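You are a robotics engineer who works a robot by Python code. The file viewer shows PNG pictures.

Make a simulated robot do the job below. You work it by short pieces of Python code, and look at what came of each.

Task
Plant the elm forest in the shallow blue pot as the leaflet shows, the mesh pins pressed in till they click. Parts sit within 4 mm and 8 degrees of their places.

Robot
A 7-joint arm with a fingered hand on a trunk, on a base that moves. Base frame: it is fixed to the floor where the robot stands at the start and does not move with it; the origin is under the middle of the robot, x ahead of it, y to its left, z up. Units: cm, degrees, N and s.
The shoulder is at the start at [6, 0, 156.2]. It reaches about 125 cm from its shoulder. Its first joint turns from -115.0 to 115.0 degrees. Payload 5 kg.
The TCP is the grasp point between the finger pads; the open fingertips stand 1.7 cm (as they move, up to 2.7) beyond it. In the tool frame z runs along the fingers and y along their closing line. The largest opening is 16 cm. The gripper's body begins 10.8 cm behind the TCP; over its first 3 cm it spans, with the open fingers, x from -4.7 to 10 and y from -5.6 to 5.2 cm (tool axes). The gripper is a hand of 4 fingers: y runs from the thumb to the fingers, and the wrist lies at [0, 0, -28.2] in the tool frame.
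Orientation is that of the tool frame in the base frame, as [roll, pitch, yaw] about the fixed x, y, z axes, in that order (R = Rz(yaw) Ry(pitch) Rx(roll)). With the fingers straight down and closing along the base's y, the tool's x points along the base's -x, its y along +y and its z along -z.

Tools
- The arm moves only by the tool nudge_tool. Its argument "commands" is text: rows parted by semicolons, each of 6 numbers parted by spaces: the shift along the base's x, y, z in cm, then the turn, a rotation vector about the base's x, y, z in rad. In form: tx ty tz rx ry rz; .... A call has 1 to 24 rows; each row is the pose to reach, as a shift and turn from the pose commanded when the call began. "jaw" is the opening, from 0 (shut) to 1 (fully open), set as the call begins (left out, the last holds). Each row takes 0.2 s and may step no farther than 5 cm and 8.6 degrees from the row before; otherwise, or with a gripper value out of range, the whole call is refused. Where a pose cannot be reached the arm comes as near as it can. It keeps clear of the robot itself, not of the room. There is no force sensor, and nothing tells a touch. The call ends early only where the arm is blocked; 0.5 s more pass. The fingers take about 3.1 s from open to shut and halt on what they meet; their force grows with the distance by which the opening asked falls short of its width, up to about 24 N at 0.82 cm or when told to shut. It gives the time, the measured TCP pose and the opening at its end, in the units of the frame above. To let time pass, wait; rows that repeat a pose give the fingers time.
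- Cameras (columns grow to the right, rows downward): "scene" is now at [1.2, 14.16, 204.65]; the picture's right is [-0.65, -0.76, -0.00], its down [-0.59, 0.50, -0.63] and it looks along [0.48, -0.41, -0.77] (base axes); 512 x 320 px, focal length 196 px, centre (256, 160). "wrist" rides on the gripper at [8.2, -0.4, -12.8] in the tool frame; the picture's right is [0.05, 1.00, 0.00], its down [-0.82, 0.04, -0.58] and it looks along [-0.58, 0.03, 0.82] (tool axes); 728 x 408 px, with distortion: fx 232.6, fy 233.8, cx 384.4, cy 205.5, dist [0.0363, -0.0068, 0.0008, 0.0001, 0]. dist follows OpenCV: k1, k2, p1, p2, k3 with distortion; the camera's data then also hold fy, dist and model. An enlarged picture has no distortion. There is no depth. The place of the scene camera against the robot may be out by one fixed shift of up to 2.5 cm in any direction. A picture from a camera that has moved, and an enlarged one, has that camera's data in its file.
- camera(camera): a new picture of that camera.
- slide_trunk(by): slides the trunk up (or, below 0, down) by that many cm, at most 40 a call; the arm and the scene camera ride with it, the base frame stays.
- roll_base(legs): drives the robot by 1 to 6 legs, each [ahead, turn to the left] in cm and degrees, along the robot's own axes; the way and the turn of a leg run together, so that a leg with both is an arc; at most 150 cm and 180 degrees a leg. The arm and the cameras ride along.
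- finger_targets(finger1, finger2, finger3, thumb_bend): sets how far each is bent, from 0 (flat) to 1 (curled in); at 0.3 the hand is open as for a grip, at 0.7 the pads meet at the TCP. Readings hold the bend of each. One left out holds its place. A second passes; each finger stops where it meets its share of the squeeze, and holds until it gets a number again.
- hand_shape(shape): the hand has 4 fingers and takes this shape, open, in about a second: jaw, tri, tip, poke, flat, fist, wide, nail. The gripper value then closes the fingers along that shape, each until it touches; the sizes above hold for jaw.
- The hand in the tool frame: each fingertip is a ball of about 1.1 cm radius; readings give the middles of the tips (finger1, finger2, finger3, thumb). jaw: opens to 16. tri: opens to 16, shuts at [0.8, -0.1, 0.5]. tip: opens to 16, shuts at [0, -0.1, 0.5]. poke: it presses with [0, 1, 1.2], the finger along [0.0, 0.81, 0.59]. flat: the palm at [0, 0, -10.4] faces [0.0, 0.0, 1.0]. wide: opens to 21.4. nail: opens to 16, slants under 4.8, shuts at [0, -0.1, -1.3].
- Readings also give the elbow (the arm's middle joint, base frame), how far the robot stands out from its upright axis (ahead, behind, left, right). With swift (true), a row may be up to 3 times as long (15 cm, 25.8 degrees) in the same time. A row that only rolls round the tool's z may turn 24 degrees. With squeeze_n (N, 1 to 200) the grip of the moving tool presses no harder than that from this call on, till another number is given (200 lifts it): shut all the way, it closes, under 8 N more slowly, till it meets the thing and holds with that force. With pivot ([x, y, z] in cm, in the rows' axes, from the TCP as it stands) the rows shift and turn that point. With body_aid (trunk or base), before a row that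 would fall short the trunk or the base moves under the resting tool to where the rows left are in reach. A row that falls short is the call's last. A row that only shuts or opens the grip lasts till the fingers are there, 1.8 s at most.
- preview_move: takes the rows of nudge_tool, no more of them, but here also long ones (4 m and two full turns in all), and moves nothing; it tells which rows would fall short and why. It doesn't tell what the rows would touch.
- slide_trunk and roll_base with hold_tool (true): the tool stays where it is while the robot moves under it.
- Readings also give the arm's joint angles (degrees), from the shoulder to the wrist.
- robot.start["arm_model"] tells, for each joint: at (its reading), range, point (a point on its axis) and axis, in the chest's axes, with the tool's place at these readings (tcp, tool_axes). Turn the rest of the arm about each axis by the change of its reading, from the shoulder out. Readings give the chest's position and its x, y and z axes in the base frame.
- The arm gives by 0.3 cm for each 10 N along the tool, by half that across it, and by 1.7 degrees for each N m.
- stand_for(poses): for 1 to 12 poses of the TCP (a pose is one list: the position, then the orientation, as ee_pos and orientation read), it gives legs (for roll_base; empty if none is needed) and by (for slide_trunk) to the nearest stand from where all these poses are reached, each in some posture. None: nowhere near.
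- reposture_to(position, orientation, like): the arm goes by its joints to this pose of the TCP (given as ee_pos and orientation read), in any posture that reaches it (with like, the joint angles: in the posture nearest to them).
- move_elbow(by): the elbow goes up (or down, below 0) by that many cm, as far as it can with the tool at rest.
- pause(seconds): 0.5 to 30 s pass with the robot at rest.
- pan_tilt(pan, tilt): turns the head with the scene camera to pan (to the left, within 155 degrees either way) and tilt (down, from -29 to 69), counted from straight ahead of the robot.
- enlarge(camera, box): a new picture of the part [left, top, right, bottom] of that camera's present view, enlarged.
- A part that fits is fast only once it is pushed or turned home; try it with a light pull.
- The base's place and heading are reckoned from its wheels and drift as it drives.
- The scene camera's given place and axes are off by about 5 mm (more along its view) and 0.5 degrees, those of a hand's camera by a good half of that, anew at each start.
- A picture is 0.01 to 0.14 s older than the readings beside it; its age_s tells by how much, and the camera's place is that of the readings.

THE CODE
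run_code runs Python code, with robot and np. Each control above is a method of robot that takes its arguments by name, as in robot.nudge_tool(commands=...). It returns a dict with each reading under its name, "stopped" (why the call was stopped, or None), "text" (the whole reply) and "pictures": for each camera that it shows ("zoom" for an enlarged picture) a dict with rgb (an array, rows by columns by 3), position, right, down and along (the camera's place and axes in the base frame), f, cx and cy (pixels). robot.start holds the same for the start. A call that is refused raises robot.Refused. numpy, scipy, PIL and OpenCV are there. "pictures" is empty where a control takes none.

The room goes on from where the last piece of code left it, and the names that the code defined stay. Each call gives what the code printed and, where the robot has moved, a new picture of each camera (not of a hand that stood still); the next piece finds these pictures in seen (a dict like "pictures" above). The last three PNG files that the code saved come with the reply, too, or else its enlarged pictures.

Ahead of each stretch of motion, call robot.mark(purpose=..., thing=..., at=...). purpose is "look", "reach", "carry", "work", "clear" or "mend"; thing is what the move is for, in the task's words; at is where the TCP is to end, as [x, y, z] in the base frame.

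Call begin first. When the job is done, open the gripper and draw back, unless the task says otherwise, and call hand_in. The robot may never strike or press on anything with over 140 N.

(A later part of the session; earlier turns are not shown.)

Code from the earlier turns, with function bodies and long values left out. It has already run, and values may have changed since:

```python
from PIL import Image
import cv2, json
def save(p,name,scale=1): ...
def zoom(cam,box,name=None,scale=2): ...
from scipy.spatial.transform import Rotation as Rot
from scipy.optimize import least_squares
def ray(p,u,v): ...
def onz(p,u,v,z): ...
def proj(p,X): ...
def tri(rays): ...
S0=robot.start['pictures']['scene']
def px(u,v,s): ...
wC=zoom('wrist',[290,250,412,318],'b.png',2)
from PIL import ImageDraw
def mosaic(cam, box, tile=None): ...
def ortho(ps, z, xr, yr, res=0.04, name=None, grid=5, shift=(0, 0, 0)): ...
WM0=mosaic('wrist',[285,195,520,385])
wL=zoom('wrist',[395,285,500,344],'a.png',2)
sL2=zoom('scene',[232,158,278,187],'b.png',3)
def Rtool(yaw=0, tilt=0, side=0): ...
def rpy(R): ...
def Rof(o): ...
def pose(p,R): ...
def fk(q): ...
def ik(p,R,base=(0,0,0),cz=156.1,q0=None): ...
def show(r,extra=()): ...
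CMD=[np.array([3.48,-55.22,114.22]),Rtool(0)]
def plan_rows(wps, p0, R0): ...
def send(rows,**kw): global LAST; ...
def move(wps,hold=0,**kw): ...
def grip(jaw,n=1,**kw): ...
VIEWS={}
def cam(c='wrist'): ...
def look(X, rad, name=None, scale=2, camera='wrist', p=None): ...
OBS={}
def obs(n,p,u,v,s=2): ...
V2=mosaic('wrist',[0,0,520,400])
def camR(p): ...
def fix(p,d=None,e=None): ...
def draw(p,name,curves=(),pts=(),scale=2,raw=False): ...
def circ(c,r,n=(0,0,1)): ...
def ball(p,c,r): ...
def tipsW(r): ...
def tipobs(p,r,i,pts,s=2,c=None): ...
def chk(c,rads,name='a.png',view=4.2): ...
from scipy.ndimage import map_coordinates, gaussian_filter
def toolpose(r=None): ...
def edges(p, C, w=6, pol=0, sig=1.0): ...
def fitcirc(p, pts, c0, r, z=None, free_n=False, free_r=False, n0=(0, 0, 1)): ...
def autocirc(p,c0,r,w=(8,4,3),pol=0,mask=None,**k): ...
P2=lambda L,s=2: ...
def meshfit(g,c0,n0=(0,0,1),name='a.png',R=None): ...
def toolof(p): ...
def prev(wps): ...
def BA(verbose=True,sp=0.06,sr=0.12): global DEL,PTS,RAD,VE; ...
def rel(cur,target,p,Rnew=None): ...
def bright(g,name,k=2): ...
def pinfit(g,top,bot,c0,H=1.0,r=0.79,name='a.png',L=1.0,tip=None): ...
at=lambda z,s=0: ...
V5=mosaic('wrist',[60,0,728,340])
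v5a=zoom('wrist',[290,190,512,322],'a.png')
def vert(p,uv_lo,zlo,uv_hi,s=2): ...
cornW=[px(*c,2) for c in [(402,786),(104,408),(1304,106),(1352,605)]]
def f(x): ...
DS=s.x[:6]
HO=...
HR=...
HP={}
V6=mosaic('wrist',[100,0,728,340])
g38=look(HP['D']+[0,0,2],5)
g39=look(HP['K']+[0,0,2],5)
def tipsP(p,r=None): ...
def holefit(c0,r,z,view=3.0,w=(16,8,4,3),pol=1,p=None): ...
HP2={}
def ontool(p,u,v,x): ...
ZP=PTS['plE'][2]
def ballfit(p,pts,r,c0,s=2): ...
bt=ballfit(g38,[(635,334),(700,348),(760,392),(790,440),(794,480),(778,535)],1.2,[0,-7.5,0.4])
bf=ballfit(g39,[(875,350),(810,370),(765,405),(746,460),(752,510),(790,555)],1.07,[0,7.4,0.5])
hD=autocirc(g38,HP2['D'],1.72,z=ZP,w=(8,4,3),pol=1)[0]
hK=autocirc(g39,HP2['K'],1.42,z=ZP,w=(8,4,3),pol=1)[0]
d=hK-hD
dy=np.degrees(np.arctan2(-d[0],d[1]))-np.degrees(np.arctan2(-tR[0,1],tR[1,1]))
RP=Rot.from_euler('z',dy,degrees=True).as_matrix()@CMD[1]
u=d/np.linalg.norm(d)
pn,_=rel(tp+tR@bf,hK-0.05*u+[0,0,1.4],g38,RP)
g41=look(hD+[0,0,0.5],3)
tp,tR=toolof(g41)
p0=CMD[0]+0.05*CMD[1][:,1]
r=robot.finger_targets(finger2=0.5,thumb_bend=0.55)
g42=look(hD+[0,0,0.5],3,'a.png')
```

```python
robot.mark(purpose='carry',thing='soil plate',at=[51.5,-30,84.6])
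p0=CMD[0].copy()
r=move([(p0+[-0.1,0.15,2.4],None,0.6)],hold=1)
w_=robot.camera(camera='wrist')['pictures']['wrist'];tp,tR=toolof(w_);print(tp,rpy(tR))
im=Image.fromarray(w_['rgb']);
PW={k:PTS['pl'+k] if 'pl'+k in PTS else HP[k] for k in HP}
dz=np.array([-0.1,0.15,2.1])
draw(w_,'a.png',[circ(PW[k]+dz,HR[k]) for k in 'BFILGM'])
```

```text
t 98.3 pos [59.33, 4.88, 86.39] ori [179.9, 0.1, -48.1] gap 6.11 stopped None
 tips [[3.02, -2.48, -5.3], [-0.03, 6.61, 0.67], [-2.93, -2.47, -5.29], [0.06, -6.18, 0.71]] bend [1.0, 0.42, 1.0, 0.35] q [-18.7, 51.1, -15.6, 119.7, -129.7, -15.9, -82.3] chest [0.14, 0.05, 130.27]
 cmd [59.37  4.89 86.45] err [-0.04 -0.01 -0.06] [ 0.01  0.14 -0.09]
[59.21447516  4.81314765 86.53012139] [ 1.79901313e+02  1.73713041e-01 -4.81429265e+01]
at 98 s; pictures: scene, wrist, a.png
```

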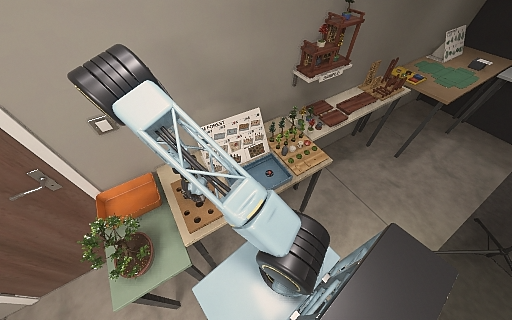

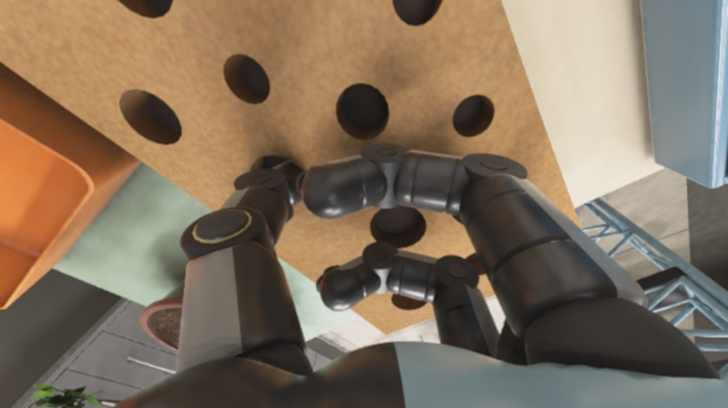

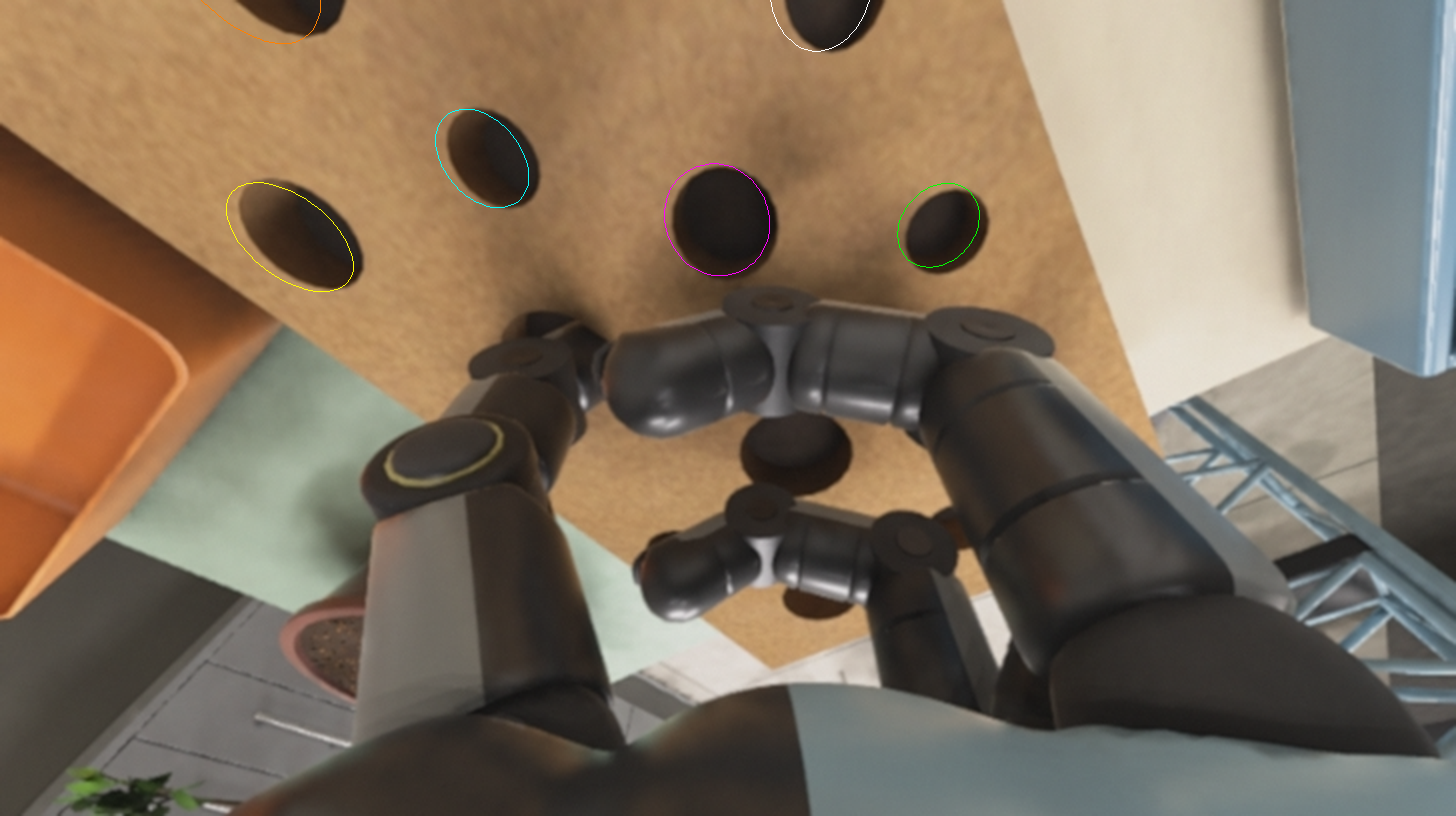

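```python
# leaflet plane
LP=np.array([tri([ray(fix(wL),*px(*a,2)),ray(fix(sL2,DS),*px(*b,3))])[0] for a,b in [((127,498),(989,297)),((564,557),(578,481)),((572,241),(655,744)),((149,180),(1057,554))]])
BL=onz(fix(v5a),*px(232,240,2),80.35);BR=onz(fix(wC),*px(1253,503,2),80.35)
A_=np.vstack([LP,BL,BR]);m_=A_.mean(0);nL=np.linalg.svd(A_-m_)[2][2];nL*=np.sign(nL[2]);print(LP.round(1),BL.round(1),BR.round(1),nL.round(3),((A_-m_)@nL).round(2))
def onplane(p,u,v,P0,n):
    o,d=ray(p,u,v);return o+d*((P0-o)@n)/(d@n)
TL=onplane(fix(S0,DS),202.9,158.9,m_,nL);TR=onplane(fix(S0,DS),258.3,137.7,m_,nL);print(TL.round(1),TR.round(1))
LEAF=np.array([BL,BR,TR,TL])
# plate model from one view
def lineedges(ps,A,B,w,n=40,test=None):
    out=[]
    for t in np.linspace(0.03,0.97,n):
        X=A+(B-A)*t
        best=None
        for p in ps:
            q=fix(p);uv=proj(q,X);H,W=p['rgb'].shape[:2];m=min(uv[0],uv[1],W-uv[0],H-uv[1])
            if (X-q['position'])@q['along']>0 and m>w+3 and (best is None or m>best[0]): best=(m,p,q,uv)
        if best is None: continue
        _,p,q,uv=best;tv=proj(q,X+(B-A)*0.01)-uv;tv/=np.linalg.norm(tv);nv=np.array([tv[1],-tv[0]])
        s=np.arange(-w,w+.01,.25);V=0
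        for k in (-3,-1.5,0,1.5,3):
            P=uv+s[:,None]*nv+k*tv;V=V+np.stack([map_coordinates(p['rgb'][...,c].astype(float),[P[:,1],P[:,0]],order=1,mode='nearest') for c in range(3)],-1)/5
        V=gaussian_filter(V,(3,0));g=np.linalg.norm(np.gradient(V,axis=0),axis=1);k=g.argmax()
        if 6<k<len(s)-7 and (test is None or test(V[max(k-14,0)],V[min(k+14,len(s)-1)])): out.append((p,uv+s[k]*nv))
    return out
cork=lambda c:c[0]>1.2*c[1]*0.98 and c[1]>1.15*c[2] and c[0]>70
C0=np.array([onz(fix(v5a),*c,ZP) for c in cornW]);H0={k:autocirc(v5a,onz(fix(v5a),*px(*uv,2),ZP),HR[k],z=ZP,w=(4,3),pol=1)[0] for k,uv in HO.items()}
L_=[]
for i in range(4):
    E=lineedges([v5a],C0[i],C0[(i+1)%4],4);X=np.array([onz(fix(p),*uv,ZP)[:2] for p,uv in E])
    vx,vy,x0,y0=cv2.fitLine(X.astype(np.float32),cv2.DIST_HUBER,0.02,0.001,0.0001).ravel();L_.append((np.array([x0,y0]),np.array([vx,vy])));print(len(X),np.degrees(np.arctan2(vy,vx)).round(2))
def isect(a,b):
    t=np.linalg.solve(np.array([a[1],-b[1]]).T,b[0]-a[0]);return a[0]+t[0]*a[1]
C1=np.array([isect(L_[i-1],L_[i]) for i in range(4)]);print(C1.round(2),[np.linalg.norm(C1[i]-C1[(i+1)%4]).round(3) for i in range(4)])
```

```text
[[ 67.6 -46.4  87.5]
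 [ 69.7 -36.   87.5]
 [ 66.3 -35.3  81.5]
 [ 64.3 -45.8  81.6]] [71.2 -7.8 80.4] [ 63.2 -49.3  80.4] [-0.859  0.169  0.483] [ 0.01 -0.05  0.11  0.12 -0.03 -0.17]
[ 85.9 -11.3 107.7] [ 77.8 -51.6 107.4]
40 81.67
40 -8.18
40 81.78
40 -7.99
[[78.48 13.42]
 [75.54 -6.66]
 [43.71 -2.09]
 [46.6  17.89]] [np.float32(20.293), np.float32(32.154), np.float32(20.182), np.float32(32.194)]
at 98 s; pictures: none, as the robot has not moved
```

```python
C13=np.c_[C1,np.full(4,ZP)]
H6={}
for k in 'DKEIFLBHCA':
    g_,u_,v_=OBS['pl'+k][1];H6[k]=onz(fix(g_),u_,v_,ZP)
L6={}
for i in range(4):
    E=lineedges(V6,C13[i],C13[(i+1)%4],30,n=60,test=lambda a,b:cork(a)!=cork(b))
    if len(E)<6: print(i,'few');continue
    X=np.array([onz(fix(p),*uv,ZP)[:2] for p,uv in E])
    vx,vy,x0,y0=cv2.fitLine(X.astype(np.float32),cv2.DIST_HUBER,0.01,0.001,0.0001).ravel();L6[i]=(np.array([x0,y0]),np.array([vx,vy]))
    dist=lambda L,P:abs(L[1][0]*(P[1]-L[0][1])-L[1][1]*(P[0]-L[0][0]))
    print(i,len(X),np.degrees(np.arctan2(vy,vx)).round(2),'res',np.median([dist(L6[i],x) for x in X]).round(3),'dist to E: near view',dist(L6[i],H6['E']).round(3),'far view',dist(L_[i],H0['E']).round(3))
print(np.linalg.norm(H6['B']-H6['H']),np.linalg.norm(H0['B']-H0['H']),np.linalg.norm(H6['A']-H6['L']),np.linalg.norm(H0['A']-H0['L']))
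ortho([fix(p) for p in V6],ZP,(42,80),(-9,21),0.03,'a.png',grid=0)
im=Image.open('a.png');d=ImageDraw.Draw(im)
sh=(H6['E']-H0['E'])[:2]
d.line([((21-c[1]-sh[1])/0.03,(80-c[0]-sh[0])/0.03) for c in list(C1)+[C1[0]]],fill=(0,255,255));im.save('a.png')
```

```text
0 few
1 28 -8.21 res 0.001 dist to E: near view 10.555 far view 10.621
2 38 81.94 res 0.003 dist to E: near view 11.542 far view 11.575
3 46 -8.16 res 0.001 dist to E: near view 9.58 far view 9.602
23.325561522374688 23.41500164664986 15.889423286198362 15.92727901300754
at 98 s; pictures: a.png
```

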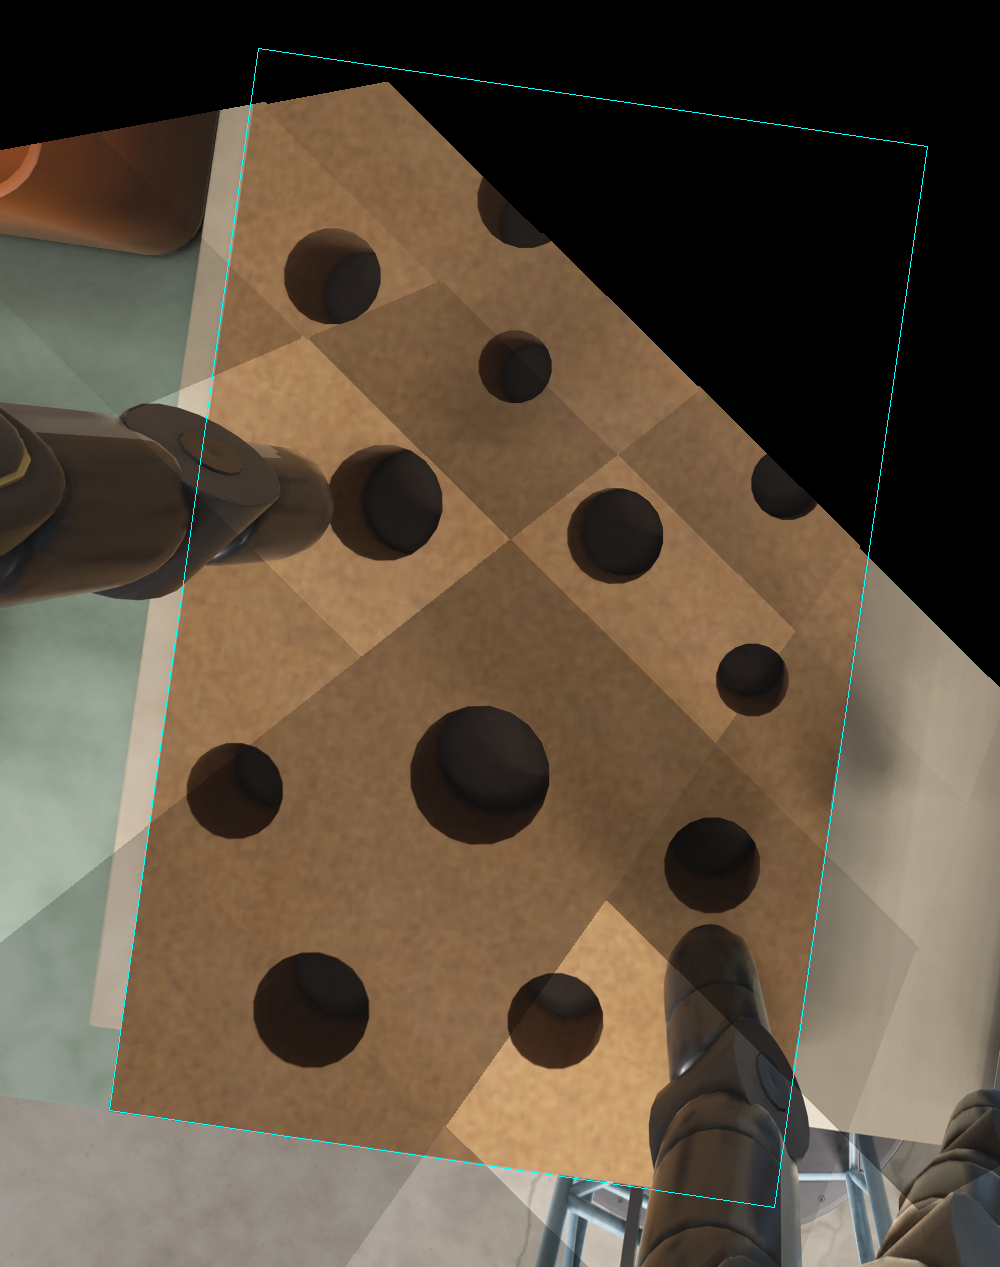

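```python
# plate frame: a = pot's far direction (plate's left side), b = pot's left direction (plate's near end); origin centre of top
ang=np.radians(-8.17);ea=np.array([-np.sin(ang),np.cos(ang)]);eb=-np.array([np.cos(ang),np.sin(ang)])
sc_=0.9975
HM={k:np.array([(H0[k]-H0['E'])[:2]@ea,(H0[k]-H0['E'])[:2]@eb])*sc_ for k in H0}
for k in H6: HM[k]=0.5*HM[k]+0.5*np.array([(H6[k]-H6['E'])[:2]@ea,(H6[k]-H6['E'])[:2]@eb])*1.001
HA,HB=10.075,16.05
Eo=np.array([HA-9.585,HB-11.55])
HM={k:np.r_[v+Eo,0] for k,v in HM.items()};print({k:v[:2].round(2) for k,v in HM.items()})
PLC=np.array([[HA,-HB,0],[-HA,-HB,0],[-HA,HB,0],[HA,HB,0]])
def circedges(ps,c,r,n,w):
    out=[]
    for p in ps:
        q=fix(p);uv=proj(q,c);H,W=p['rgb'].shape[:2]
        if (c-q['position'])@q['along']<=0 or not(-200<uv[0]<W+200 and -200<uv[1]<H+200): continue
        C=circ(c,r,n)[:-1:2];E,ok,g=edges(p,C,w,1);uvs=proj(q,C)
        nv=uvs-uvs.mean(0);nv/=np.linalg.norm(nv,axis=1)[:,None]
        for e,o,n_ in zip(E,ok,nv):
            a=e+5*n_;b=e-5*n_
            if o and min(a[0],a[1],b[0],b[1])>1 and max(a[0],b[0])<W-2 and max(a[1],b[1])<H-2:
                ca=p['rgb'][int(a[1]),int(a[0])].astype(float);cb=p['rgb'][int(b[1]),int(b[0])].astype(float)
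                if cork(ca) and cb.sum()<0.8*ca.sum(): out.append((p,e))
    return out
def platefit(ps,c,R,ws=(30,10,4),holes='ABCEFGHILMN',sides=True):
    c=np.array(c,float)
    for w in ws:
        O=[];D=[];K=[]
        for k in holes:
            for p,e in circedges(ps,c+R@HM[k],HR[k],R[:,2],w):
                o,d=ray(fix(p),*e);O.append(o);D.append(d);K.append((0,HM[k][0],HM[k][1],HR[k]))
        for i in (range(4) if sides else []):
            for p,e in lineedges(ps,c+R@PLC[i],c+R@PLC[(i+1)%4],w,n=60,test=lambda a,b:cork(a)!=cork(b)):
                o,d=ray(fix(p),*e);O.append(o);D.append(d);K.append([(2,-HB,0,0),(1,-HA,0,0),(2,HB,0,0),(1,HA,0,0)][i])
        O=np.array(O);D=np.array(D);K=np.array(K)
        def f(x):
            Rn=Rot.from_rotvec(x[3:]).as_matrix()@R;o=(O-c-x[:3])@Rn;d=D@Rn;X=o-d*(o[:,2]/d[:,2])[:,None]
            return np.where(K[:,0]==0,np.hypot(X[:,0]-K[:,1],X[:,1]-K[:,2])-K[:,3],np.where(K[:,0]==1,X[:,0]-K[:,1],X[:,1]-K[:,1]))
        s=least_squares(f,np.zeros(6),loss='cauchy',f_scale=0.1 if w>10 else 0.025);c=c+s.x[:3];R=Rot.from_rotvec(s.x[3:]).as_matrix()@R
    print('plate',c.round(3),'rpy',rpy(R).round(2),'n',len(K),'med',np.median(np.abs(s.fun)).round(3),'inl',(np.abs(s.fun)<0.05).mean().round(2))
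    return c,R
def coarse(cam='wrist',box=(60,0,668,340),nx=3,ny=3):
    w=(box[2]-box[0])/nx;h=(box[3]-box[1])/ny;w2=max(w,h*728/408)+6;h2=w2*408/728
    return [zoom(cam,[x,y,x+w2,y+h2]) for x in np.linspace(box[0],box[2]-w2,nx) for y in np.linspace(box[1],box[3]-h2,ny)]
V7=coarse()
R0p=np.array([[ea[0],eb[0],0],[ea[1],eb[1],0],[0,0,1]]);c0=PTS['plE']-R0p@HM['E']+[-0.3,0,2.1]
cP,RPl=platefit(V7,c0,R0p,ws=(20,8,4))
tp,tR=toolof(V7[0]);cPT=tR.T@(cP-tp);RPT=tR.T@RPl;print(cPT.round(2))
draw(w_,'a.png',[circ(cP+RPl@HM[k],HR[k],RPl[:,2]) for k in HM]+[np.array([cP+RPl@(PLC[i]+(PLC[(i+1)%4]-PLC[i])*t) for t in np.linspace(0.15 if i==1 else 0,0.8 if i==3 else 1,30)]) for i in (1,2,3)])
```

```text
{'N': array([ -5.82, -12.15]), 'M': array([-7.42, -5.46]), 'L': array([-7.21,  0.52]), 'K': array([-6.81,  6.2 ]), 'J': array([-7.71, 12.7 ]), 'H': array([-2.81, 11.49]), 'C': array([ 4.5, 12.2]), 'E': array([0.49, 4.5 ]), 'I': array([-2.51, -3.18]), 'F': array([ 1.2 , -7.78]), 'G': array([  1.59, -12.78]), 'D': array([ 4.49, -3.19]), 'B': array([ 7.02, -9.69]), 'A': array([7.71, 6.  ])}
plate [60.82   5.614 86.26 ] rpy [ 1.61 -0.11 81.2 ] n 338 med 0.013 inl 0.99
[ 0.48 -1.73  0.27]
at 98 s; pictures: a.png
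```

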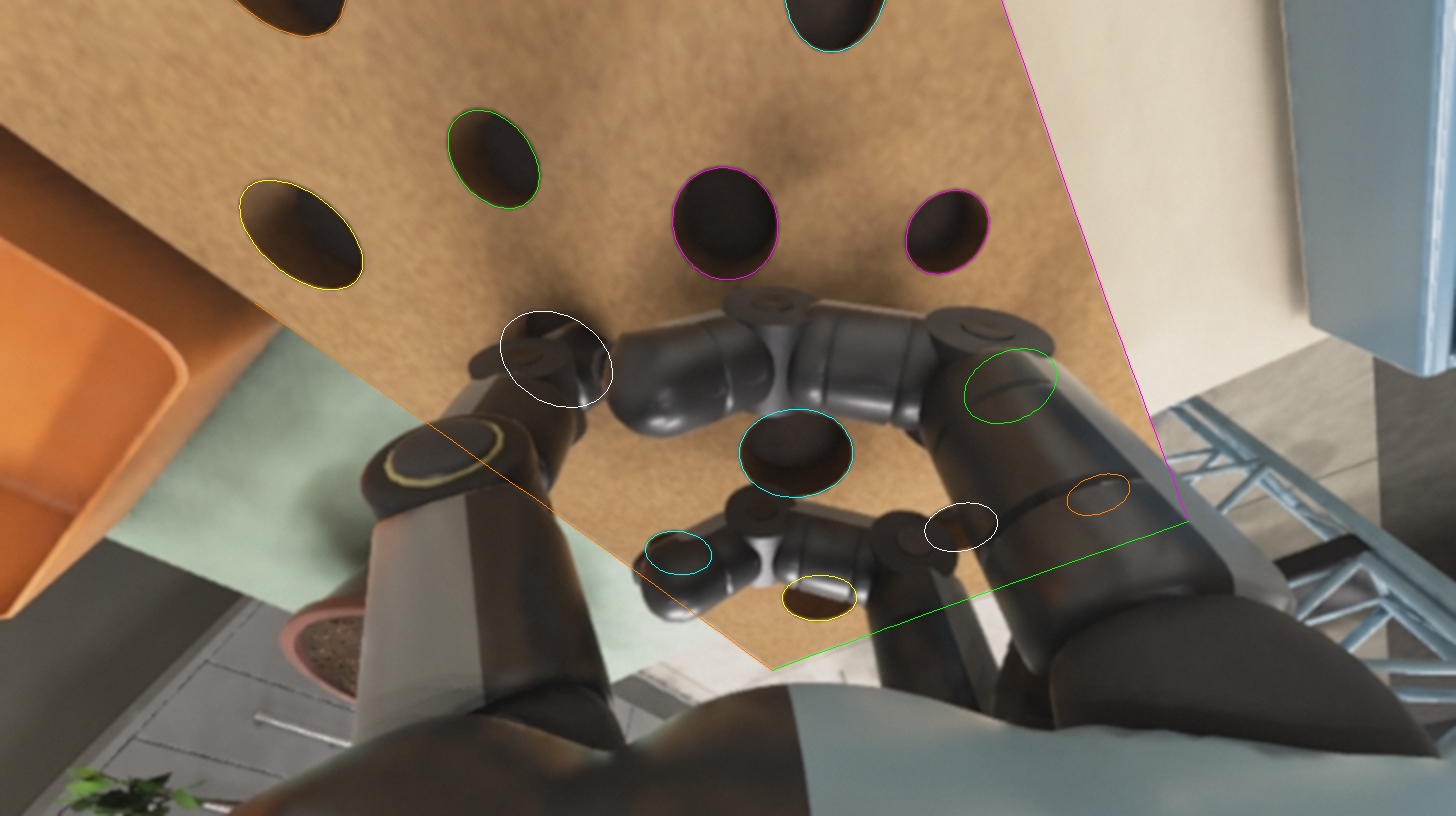

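```python
S1=robot.camera(camera='scene')['pictures']['scene']
print('plant right side',[tri([ray(fix(S0,DS),*a),ray(fix(S1,DS),*b)])[0].round(0) for a,b in [((171,268),(152,257)),((161,240),(141,222))]])
PCp=(PTS['holeL']+PTS['holeR'])/2;PCp[2]=0;TYp=np.degrees(np.arctan2(*(PTS['holeL']-PTS['holeR'])[1::-1]))-90;print(PCp,TYp)
Rz=lambda a:Rot.from_euler('z',a,degrees=True).as_matrix()
def tool4plate(c,Rpl):
    Rt=Rpl@RPT.T;return np.array(c)-Rt@cPT,Rt
def quadd(P,Q):
    # distance of points to a planar quad (sampled)
    s,t=np.meshgrid(np.linspace(0,1,50),np.linspace(0,1,40));G=(Q[0]*((1-s)*(1-t))[...,None]+Q[1]*(s*(1-t))[...,None]+Q[2]*(s*t)[...,None]+Q[3]*((1-s)*t)[...,None]).reshape(-1,3)
    from scipy.spatial import cKDTree
    return cKDTree(G).query(P)[0].min()
pw=[([57.5,6.0,89.0],Rz(81.2),1.6,1),([50,-1,89.5],Rz(56),3.0,1),([47.5,-14,89.5],Rz(16),3.0,1),([50.0,-26.5,89.2],Rz(-6),3.0,1),([PCp[0],PCp[1],88.0],Rz(TYp),1.5)]
wps=[tool4plate(w[0],w[1])+tuple(w[2:]) for w in pw]
for p,R in plan_rows(wps,*CMD):
    c=p+R@cPT;Rp_=R@RPT;O=np.concatenate([np.linspace(c+Rp_@PLC[i],c+Rp_@PLC[(i+1)%4],30) for i in range(4)]);O=np.vstack([O,O-[0,0,2.1]])
    print(c.round(1),round(rpy(Rp_)[2]),'leaflet',quadd(O,LEAF).round(1),'xmin',O[:,0].min().round(0),'ymax',O[:,1].max().round(0),'ymin',O[:,1].min().round(0))
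prev(wps)
```

```text
plant right side [array([51., 37., 80.]), array([65., 33., 89.])]
[ 50.96015545 -28.5581082    0.        ] -8.98326493476712
[59.7  5.8 87.2] 81 leaflet 1.9 xmin 42.0 ymax 18.0 ymin -7.0
[58.5  5.9 88.2] 81 leaflet 2.3 xmin 41.0 ymax 18.0 ymin -6.0
[56.9  5.3 88.9] 80 leaflet 3.5 xmin 39.0 ymax 18.0 ymin -7.0
[54.8  3.5 89.2] 72 leaflet 5.9 xmin 36.0 ymax 18.0 ymin -11.0
[52.6  1.4 89.3] 64 leaflet 7.4 xmin 34.0 ymax 17.0 ymin -15.0
[50.6 -0.9 89.5] 57 leaflet 7.7 xmin 32.0 ymax 16.0 ymin -18.0
[49.6 -3.3 89.5] 49 leaflet 6.2 xmin 31.0 ymax 15.0 ymin -21.0
[49.2 -5.9 89.5] 41 leaflet 6.2 xmin 31.0 ymax 13.0 ymin -25.0
[48.7 -8.5 89.5] 33 leaflet 6.6 xmin 31.0 ymax 10.0 ymin -27.0
[ 48.1 -11.1  89.5] 25 leaflet 7.3 xmin 32.0 ymax 8.0 ymin -30.0
[ 47.8 -13.8  89.5] 17 leaflet 8.2 xmin 33.0 ymax 5.0 ymin -32.0
[ 48.  -16.6  89.4] 11 leaflet 8.3 xmin 35.0 ymax 1.0 ymin -34.0
[ 48.6 -19.7  89.4] 6 leaflet 8.2 xmin 37.0 ymax -3.0 ymin -37.0
[ 49.2 -22.7  89.3] 1 leaflet 8.2 xmin 39.0 ymax -6.0 ymin -39.0
[ 49.8 -25.5  89.2] -4 leaflet 8.3 xmin 39.0 ymax -9.0 ymin -42.0
[ 50.4 -27.4  88.7] -7 leaflet 8.0 xmin 38.0 ymax -10.0 ymin -45.0
[ 51.  -28.6  88. ] -9 leaflet 7.4 xmin 39.0 ymax -11.0 ymin -46.0
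17 every row is in reach
fingertips at the last pose, as now bent (base frame): [[49.6, -30.7, 93.6], [45.7, -22.0, 87.4], [54.1, -26.7, 93.5], [54.3, -31.6, 87.6]]
at 98 s; pictures: scene, wrist
```

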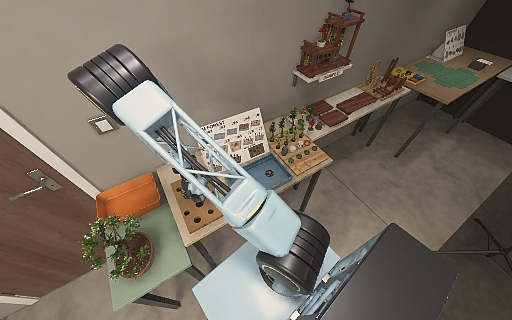

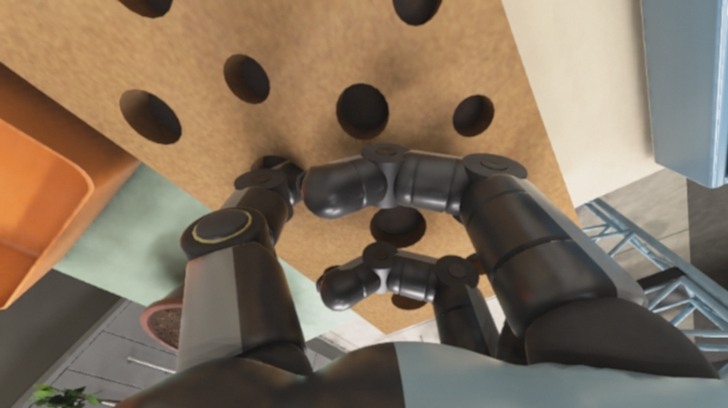

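```python
pw[-1]=([PCp[0],PCp[1],88.8],Rz(TYp),1.5)
wps=[tool4plate(w[0],w[1])+tuple(w[2:]) for w in pw]
r=move(wps,hold=1)
V8=coarse();tp,tR=toolof(V8[0])
cP,RPl=platefit(V8,tp+tR@cPT,tR@RPT,ws=(30,12,4))
w_=robot.camera(camera='wrist')['pictures']['wrist']
def seg(A,B,n=30): return np.linspace(A,B,n)
def vis(p,C):
    q=fix(p);Y=(C-q['position'])@camR(q);m=(Y[:,2]>0)&(np.abs(Y[:,0]/Y[:,2])<1.7)&(np.abs(Y[:,1]/Y[:,2])<1.0);return C[m]
def rect(c,R,ha,hb): 
    K=np.array([[ha,-hb,0],[-ha,-hb,0],[-ha,hb,0],[ha,hb,0]]);return [seg(c+R@K[i],c+R@K[(i+1)%4],60) for i in range(4)]
draw(w_,'a.png',[vis(w_,a) for a in rect(cP,RPl,HA,HB)+rect(PCp+[0,0,84.9],Rz(TYp),10.2,16.2) if len(vis(w_,a))>1])
```

```text
t 102.3 pos [50.12, -26.88, 88.96] ori [-178.8, -1.1, -138.0] gap 6.11 stopped None
 tips [[3.02, -2.48, -5.3], [-0.03, 6.61, 0.67], [-2.93, -2.47, -5.29], [0.06, -6.18, 0.71]] bend [1.0, 0.42, 1.0, 0.35] q [6.3, 50.8, -28.0, 123.8, -111.6, -21.5, -43.7] chest [0.0, -0.01, 130.3]
 cmd [ 50.17 -26.94  89.03] err [-0.05  0.06 -0.07] [-0.25 -0.27  0.34]
plate [ 50.75  -28.544  88.745] rpy [ 0.67 -0.85 -8.7 ] n 334 med 0.014 inl 0.99
at 102 s; pictures: scene, wrist, a.png
```

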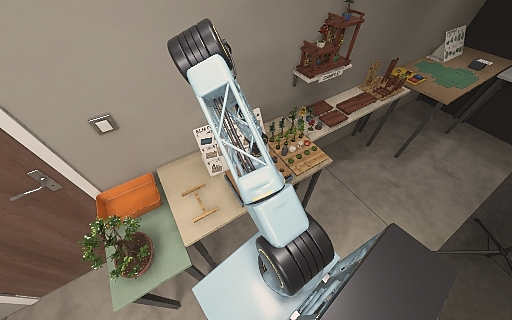

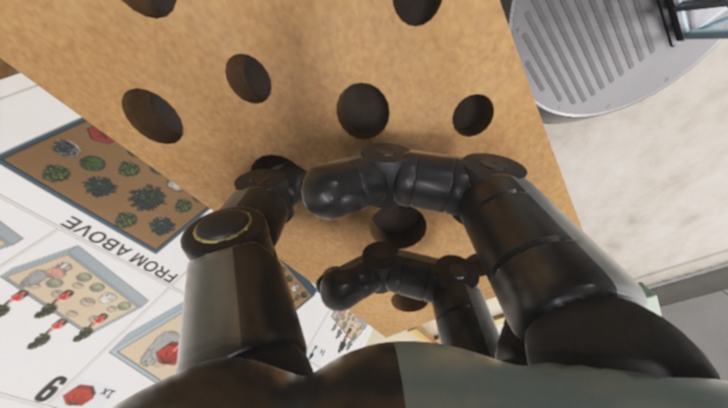

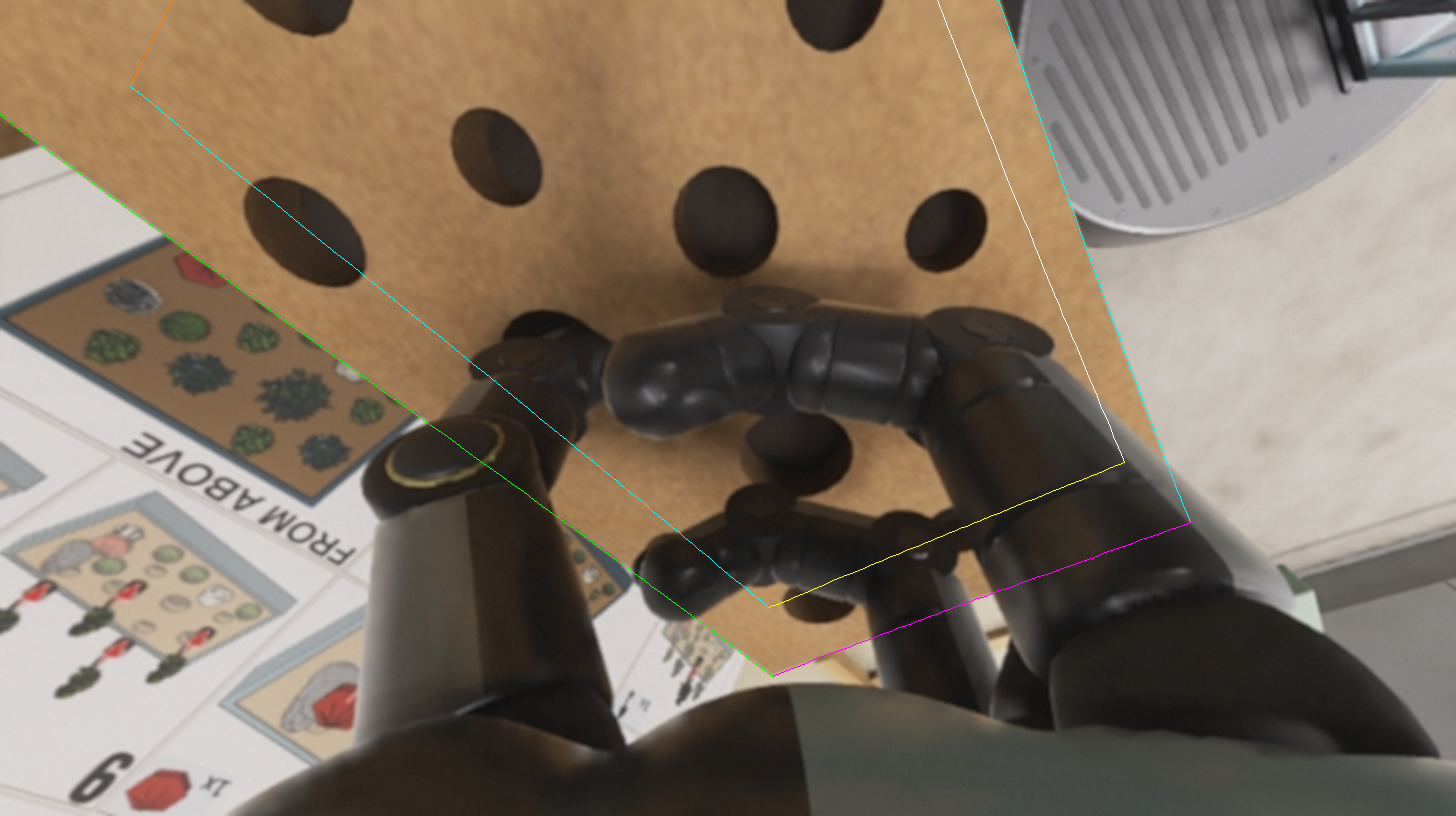

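```python
print(tp,rpy(tR))
sc1=zoom('scene',[215,160,300,213],'a.png',3)
v8a=zoom('wrist',[0,110,215,262],'b.png')
def crop(ps,X,name,half=120):
    best=None
    for p in ps:
        q=fix(p);uv=proj(q,X);H,W=p['rgb'].shape[:2];m=min(uv[0],uv[1],W-uv[0],H-uv[1])
        if (X-q['position'])@q['along']>0 and (best is None or m>best[0]): best=(m,p,uv)
    return best
for nm,ps in (('V5',V5),('V2',V2),('WM0',WM0),('v1',VIEWS['v1']['m']),('V8',V8)):
    print(nm,[round(crop(ps,X,None)[0]) for X in LP])
```

```text
[ 49.95971484 -26.93646294  89.01610867] [-178.90832449   -1.06905707 -138.00856544]
V5 [-812, 72, 132, -663]
V2 [66, 165, 52, 163]
WM0 [14, 21, 150, 23]
v1 [28, 102, 129, 58]
V8 [-205, 105, 106, 34]
at 102 s; pictures: a.png, b.png
```

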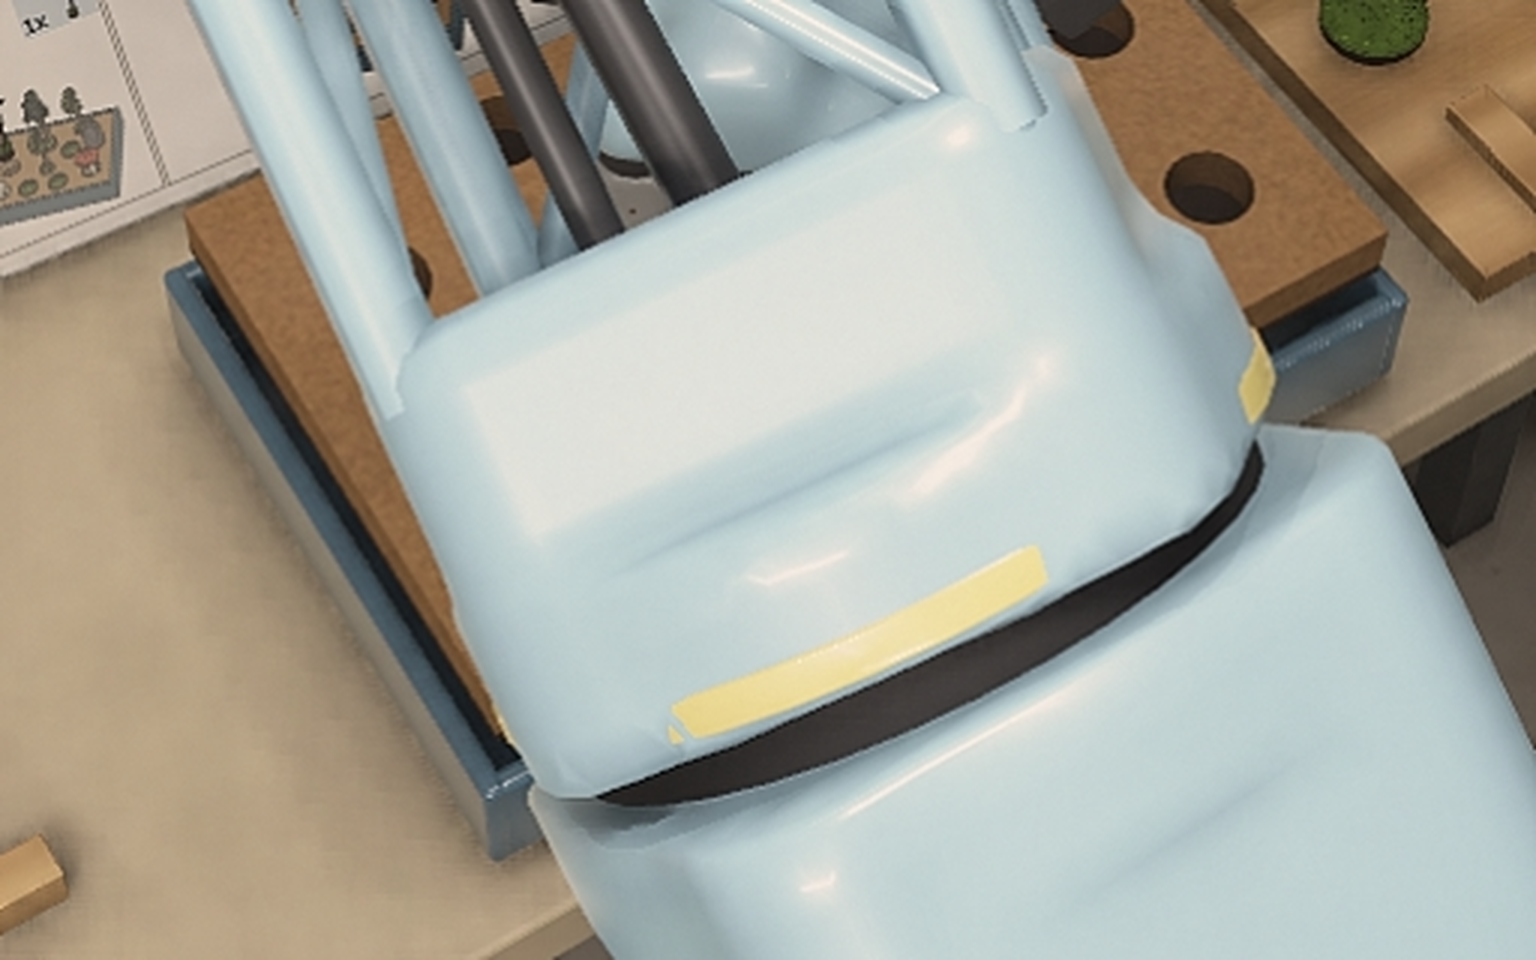

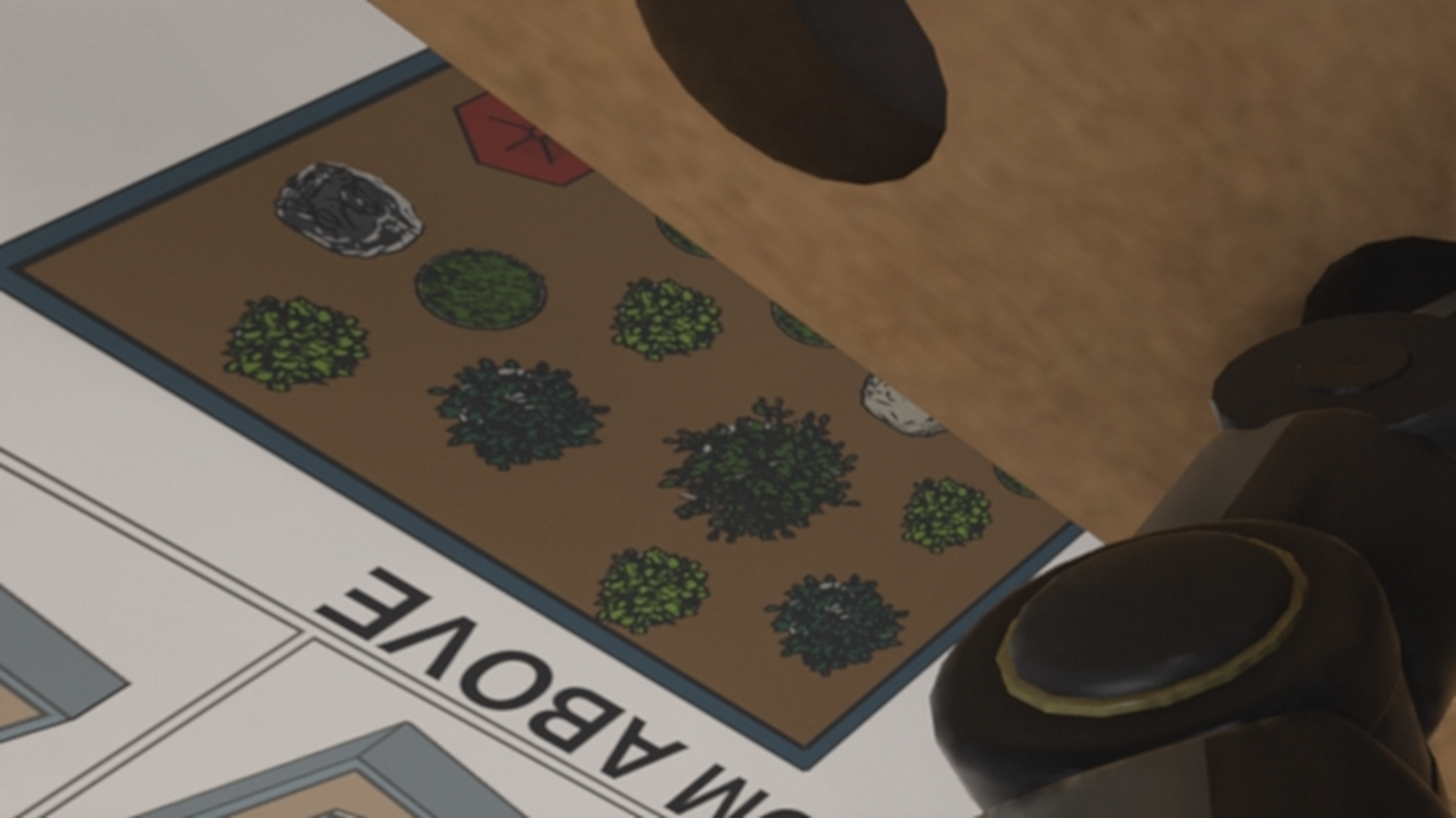

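```python
def strip(items,name):
    ims=[]
    for p,uv,half in items:
        u,v=uv;im=Image.fromarray(p['rgb']).crop((int(u)-half,int(v)-half,int(u)+half,int(v)+half)).resize((500,500),Image.BICUBIC);ims.append(im)
        print('origin',int(u)-half,int(v)-half,'scale',250/half)
    o=Image.new('RGB',(500*len(ims),500))
    for i,im in enumerate(ims): o.paste(im,(500*i,0))
    o.save(name)
strip([(sc1,(62,84),25),(sc1,(166,262),25),(sc1,(460,92),25)],'a.png')
```

```text
origin 37 59 scale 10.0
origin 141 237 scale 10.0
origin 435 67 scale 10.0
at 102 s; pictures: a.png
```

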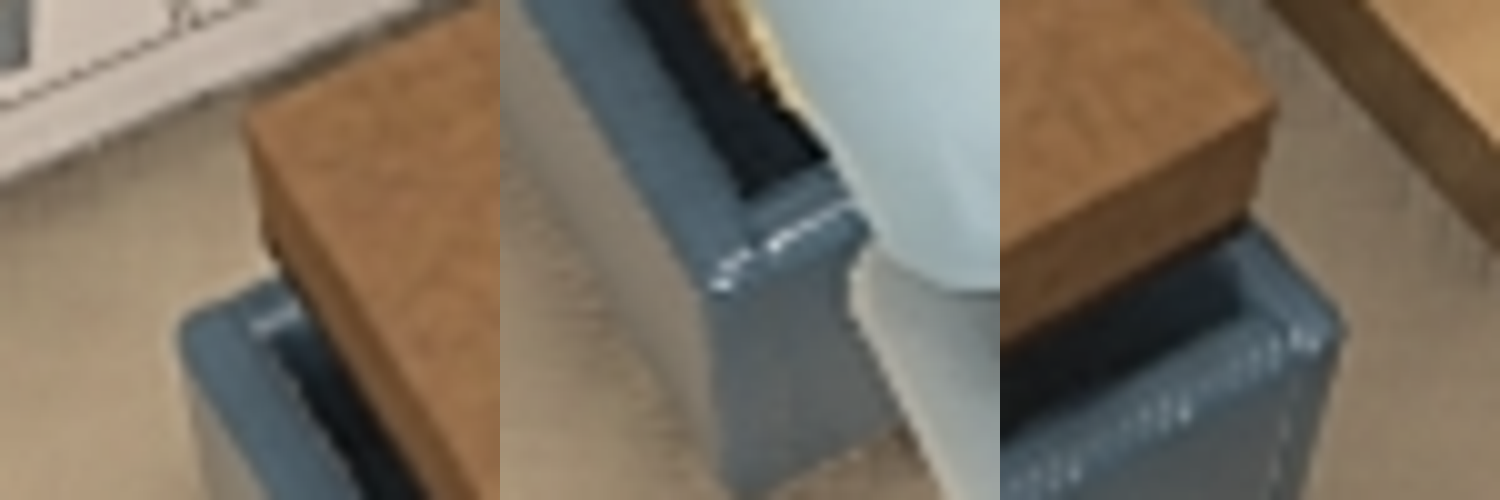

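```python
q=fix(sc1,DS);cp=lambda o,u,v:(o[0]+u/10-0.5,o[1]+v/10-0.5)
o1,o2,o3=(37,59),(141,237),(435,67)
zr=84.85
pFL=onz(q,*cp(o1,176,320),zr);pNL=onz(q,*cp(o2,206,298),zr);pNR=onz(q,*cp(o3,346,328),zr)
Rpot=Rz(TYp);loc=lambda X:(Rpot.T@(X-PCp))[:2].round(2)
print('pot',loc(pFL),loc(pNL),loc(pNR),'centre',loc((pFL+pNR)/2))
kFL=cP+RPl@PLC[3];kNR=cP+RPl@PLC[1]
aFL=onz(q,*cp(o1,244,115),kFL[2]);aNR=onz(q,*cp(o3,278,103),kNR[2])
print('plate scene',loc(aFL),loc(aNR),'centre',loc((aFL+aNR)/2),' wrist',loc(kFL),loc(kNR),loc(cP))
```

```text
pot [11.23 16.84] [-10.57  16.85] [-10.54 -17.15] centre [ 0.34 -0.16]
plate scene [10.09 16.08] [ -9.82 -16.24] centre [ 0.14 -0.08]  wrist [ 9.78 16.08] [-10.2  -16.12] [-0.21 -0.02]
at 102 s; pictures: none, as the robot has not moved
```

```python
def platemove(cP,RPl,ct,Rt,p):
    dR=Rt@RPl.T;return rel(cP,ct,p,dR@CMD[1])
ct=PCp+Rpot@[0,-0.04,87.3]
pn,Rn=platemove(cP,RPl,ct,Rz(TYp-0.04),V8[0]);print(pn,rpy(Rn))
cPT=tR.T@(cP-tp);RPT=tR.T@RPl
r=move([(pn,Rn,0.6)])
def platecheck():
    global cP,RPl,V8,tp,tR,cPT,RPT,sc1
    V8=coarse();tp,tR=toolof(V8[0])
    cP,RPl=platefit(V8,tp+tR@cPT,tR@RPT,ws=(20,8,4));cPT=tR.T@(cP-tp);RPT=tR.T@RPl
    print('loc',loc(cP),'yaw',(rpy(RPl)[2]-TYp).round(2),'corner z',[(cP+RPl@k)[2].round(2) for k in PLC],'tool',cPT.round(2))
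    sc1=zoom('scene',[215,160,300,213],'b.png',3)
    strip([(sc1,(62,84),25),(sc1,(166,262),25),(sc1,(460,92),25)],'a.png')
platecheck()
```

```text
[ 50.38368578 -26.98921456  87.58382938] [-179.38828739   -2.19365204 -138.65694165]
t 103.2 pos [50.29, -26.93, 87.54] ori [-179.2, -2.2, -138.4] gap 6.13 stopped None
 tips [[3.02, -2.48, -5.3], [-0.03, 6.61, 0.67], [-2.93, -2.47, -5.29], [0.06, -6.18, 0.71]] bend [1.0, 0.42, 1.0, 0.35] q [5.5, 52.9, -28.2, 122.6, -111.5, -21.3, -42.1] chest [0.03, 0.0, 130.31]
 cmd [ 50.38 -26.99  87.58] err [-0.09  0.06 -0.04] [-0.15 -0.12  0.26]
plate [ 51.111 -28.48   87.195] rpy [ 0.46 -0.36 -9.35] n 322 med 0.014 inl 0.99
loc [0.14 0.1 ] yaw -0.37 corner z [np.float64(87.13), np.float64(87.0), np.float64(87.26), np.float64(87.39)] tool [ 0.49 -1.72  0.31]
origin 37 59 scale 10.0
origin 141 237 scale 10.0
origin 435 67 scale 10.0
at 103 s; pictures: scene, wrist, b.png, a.png
```

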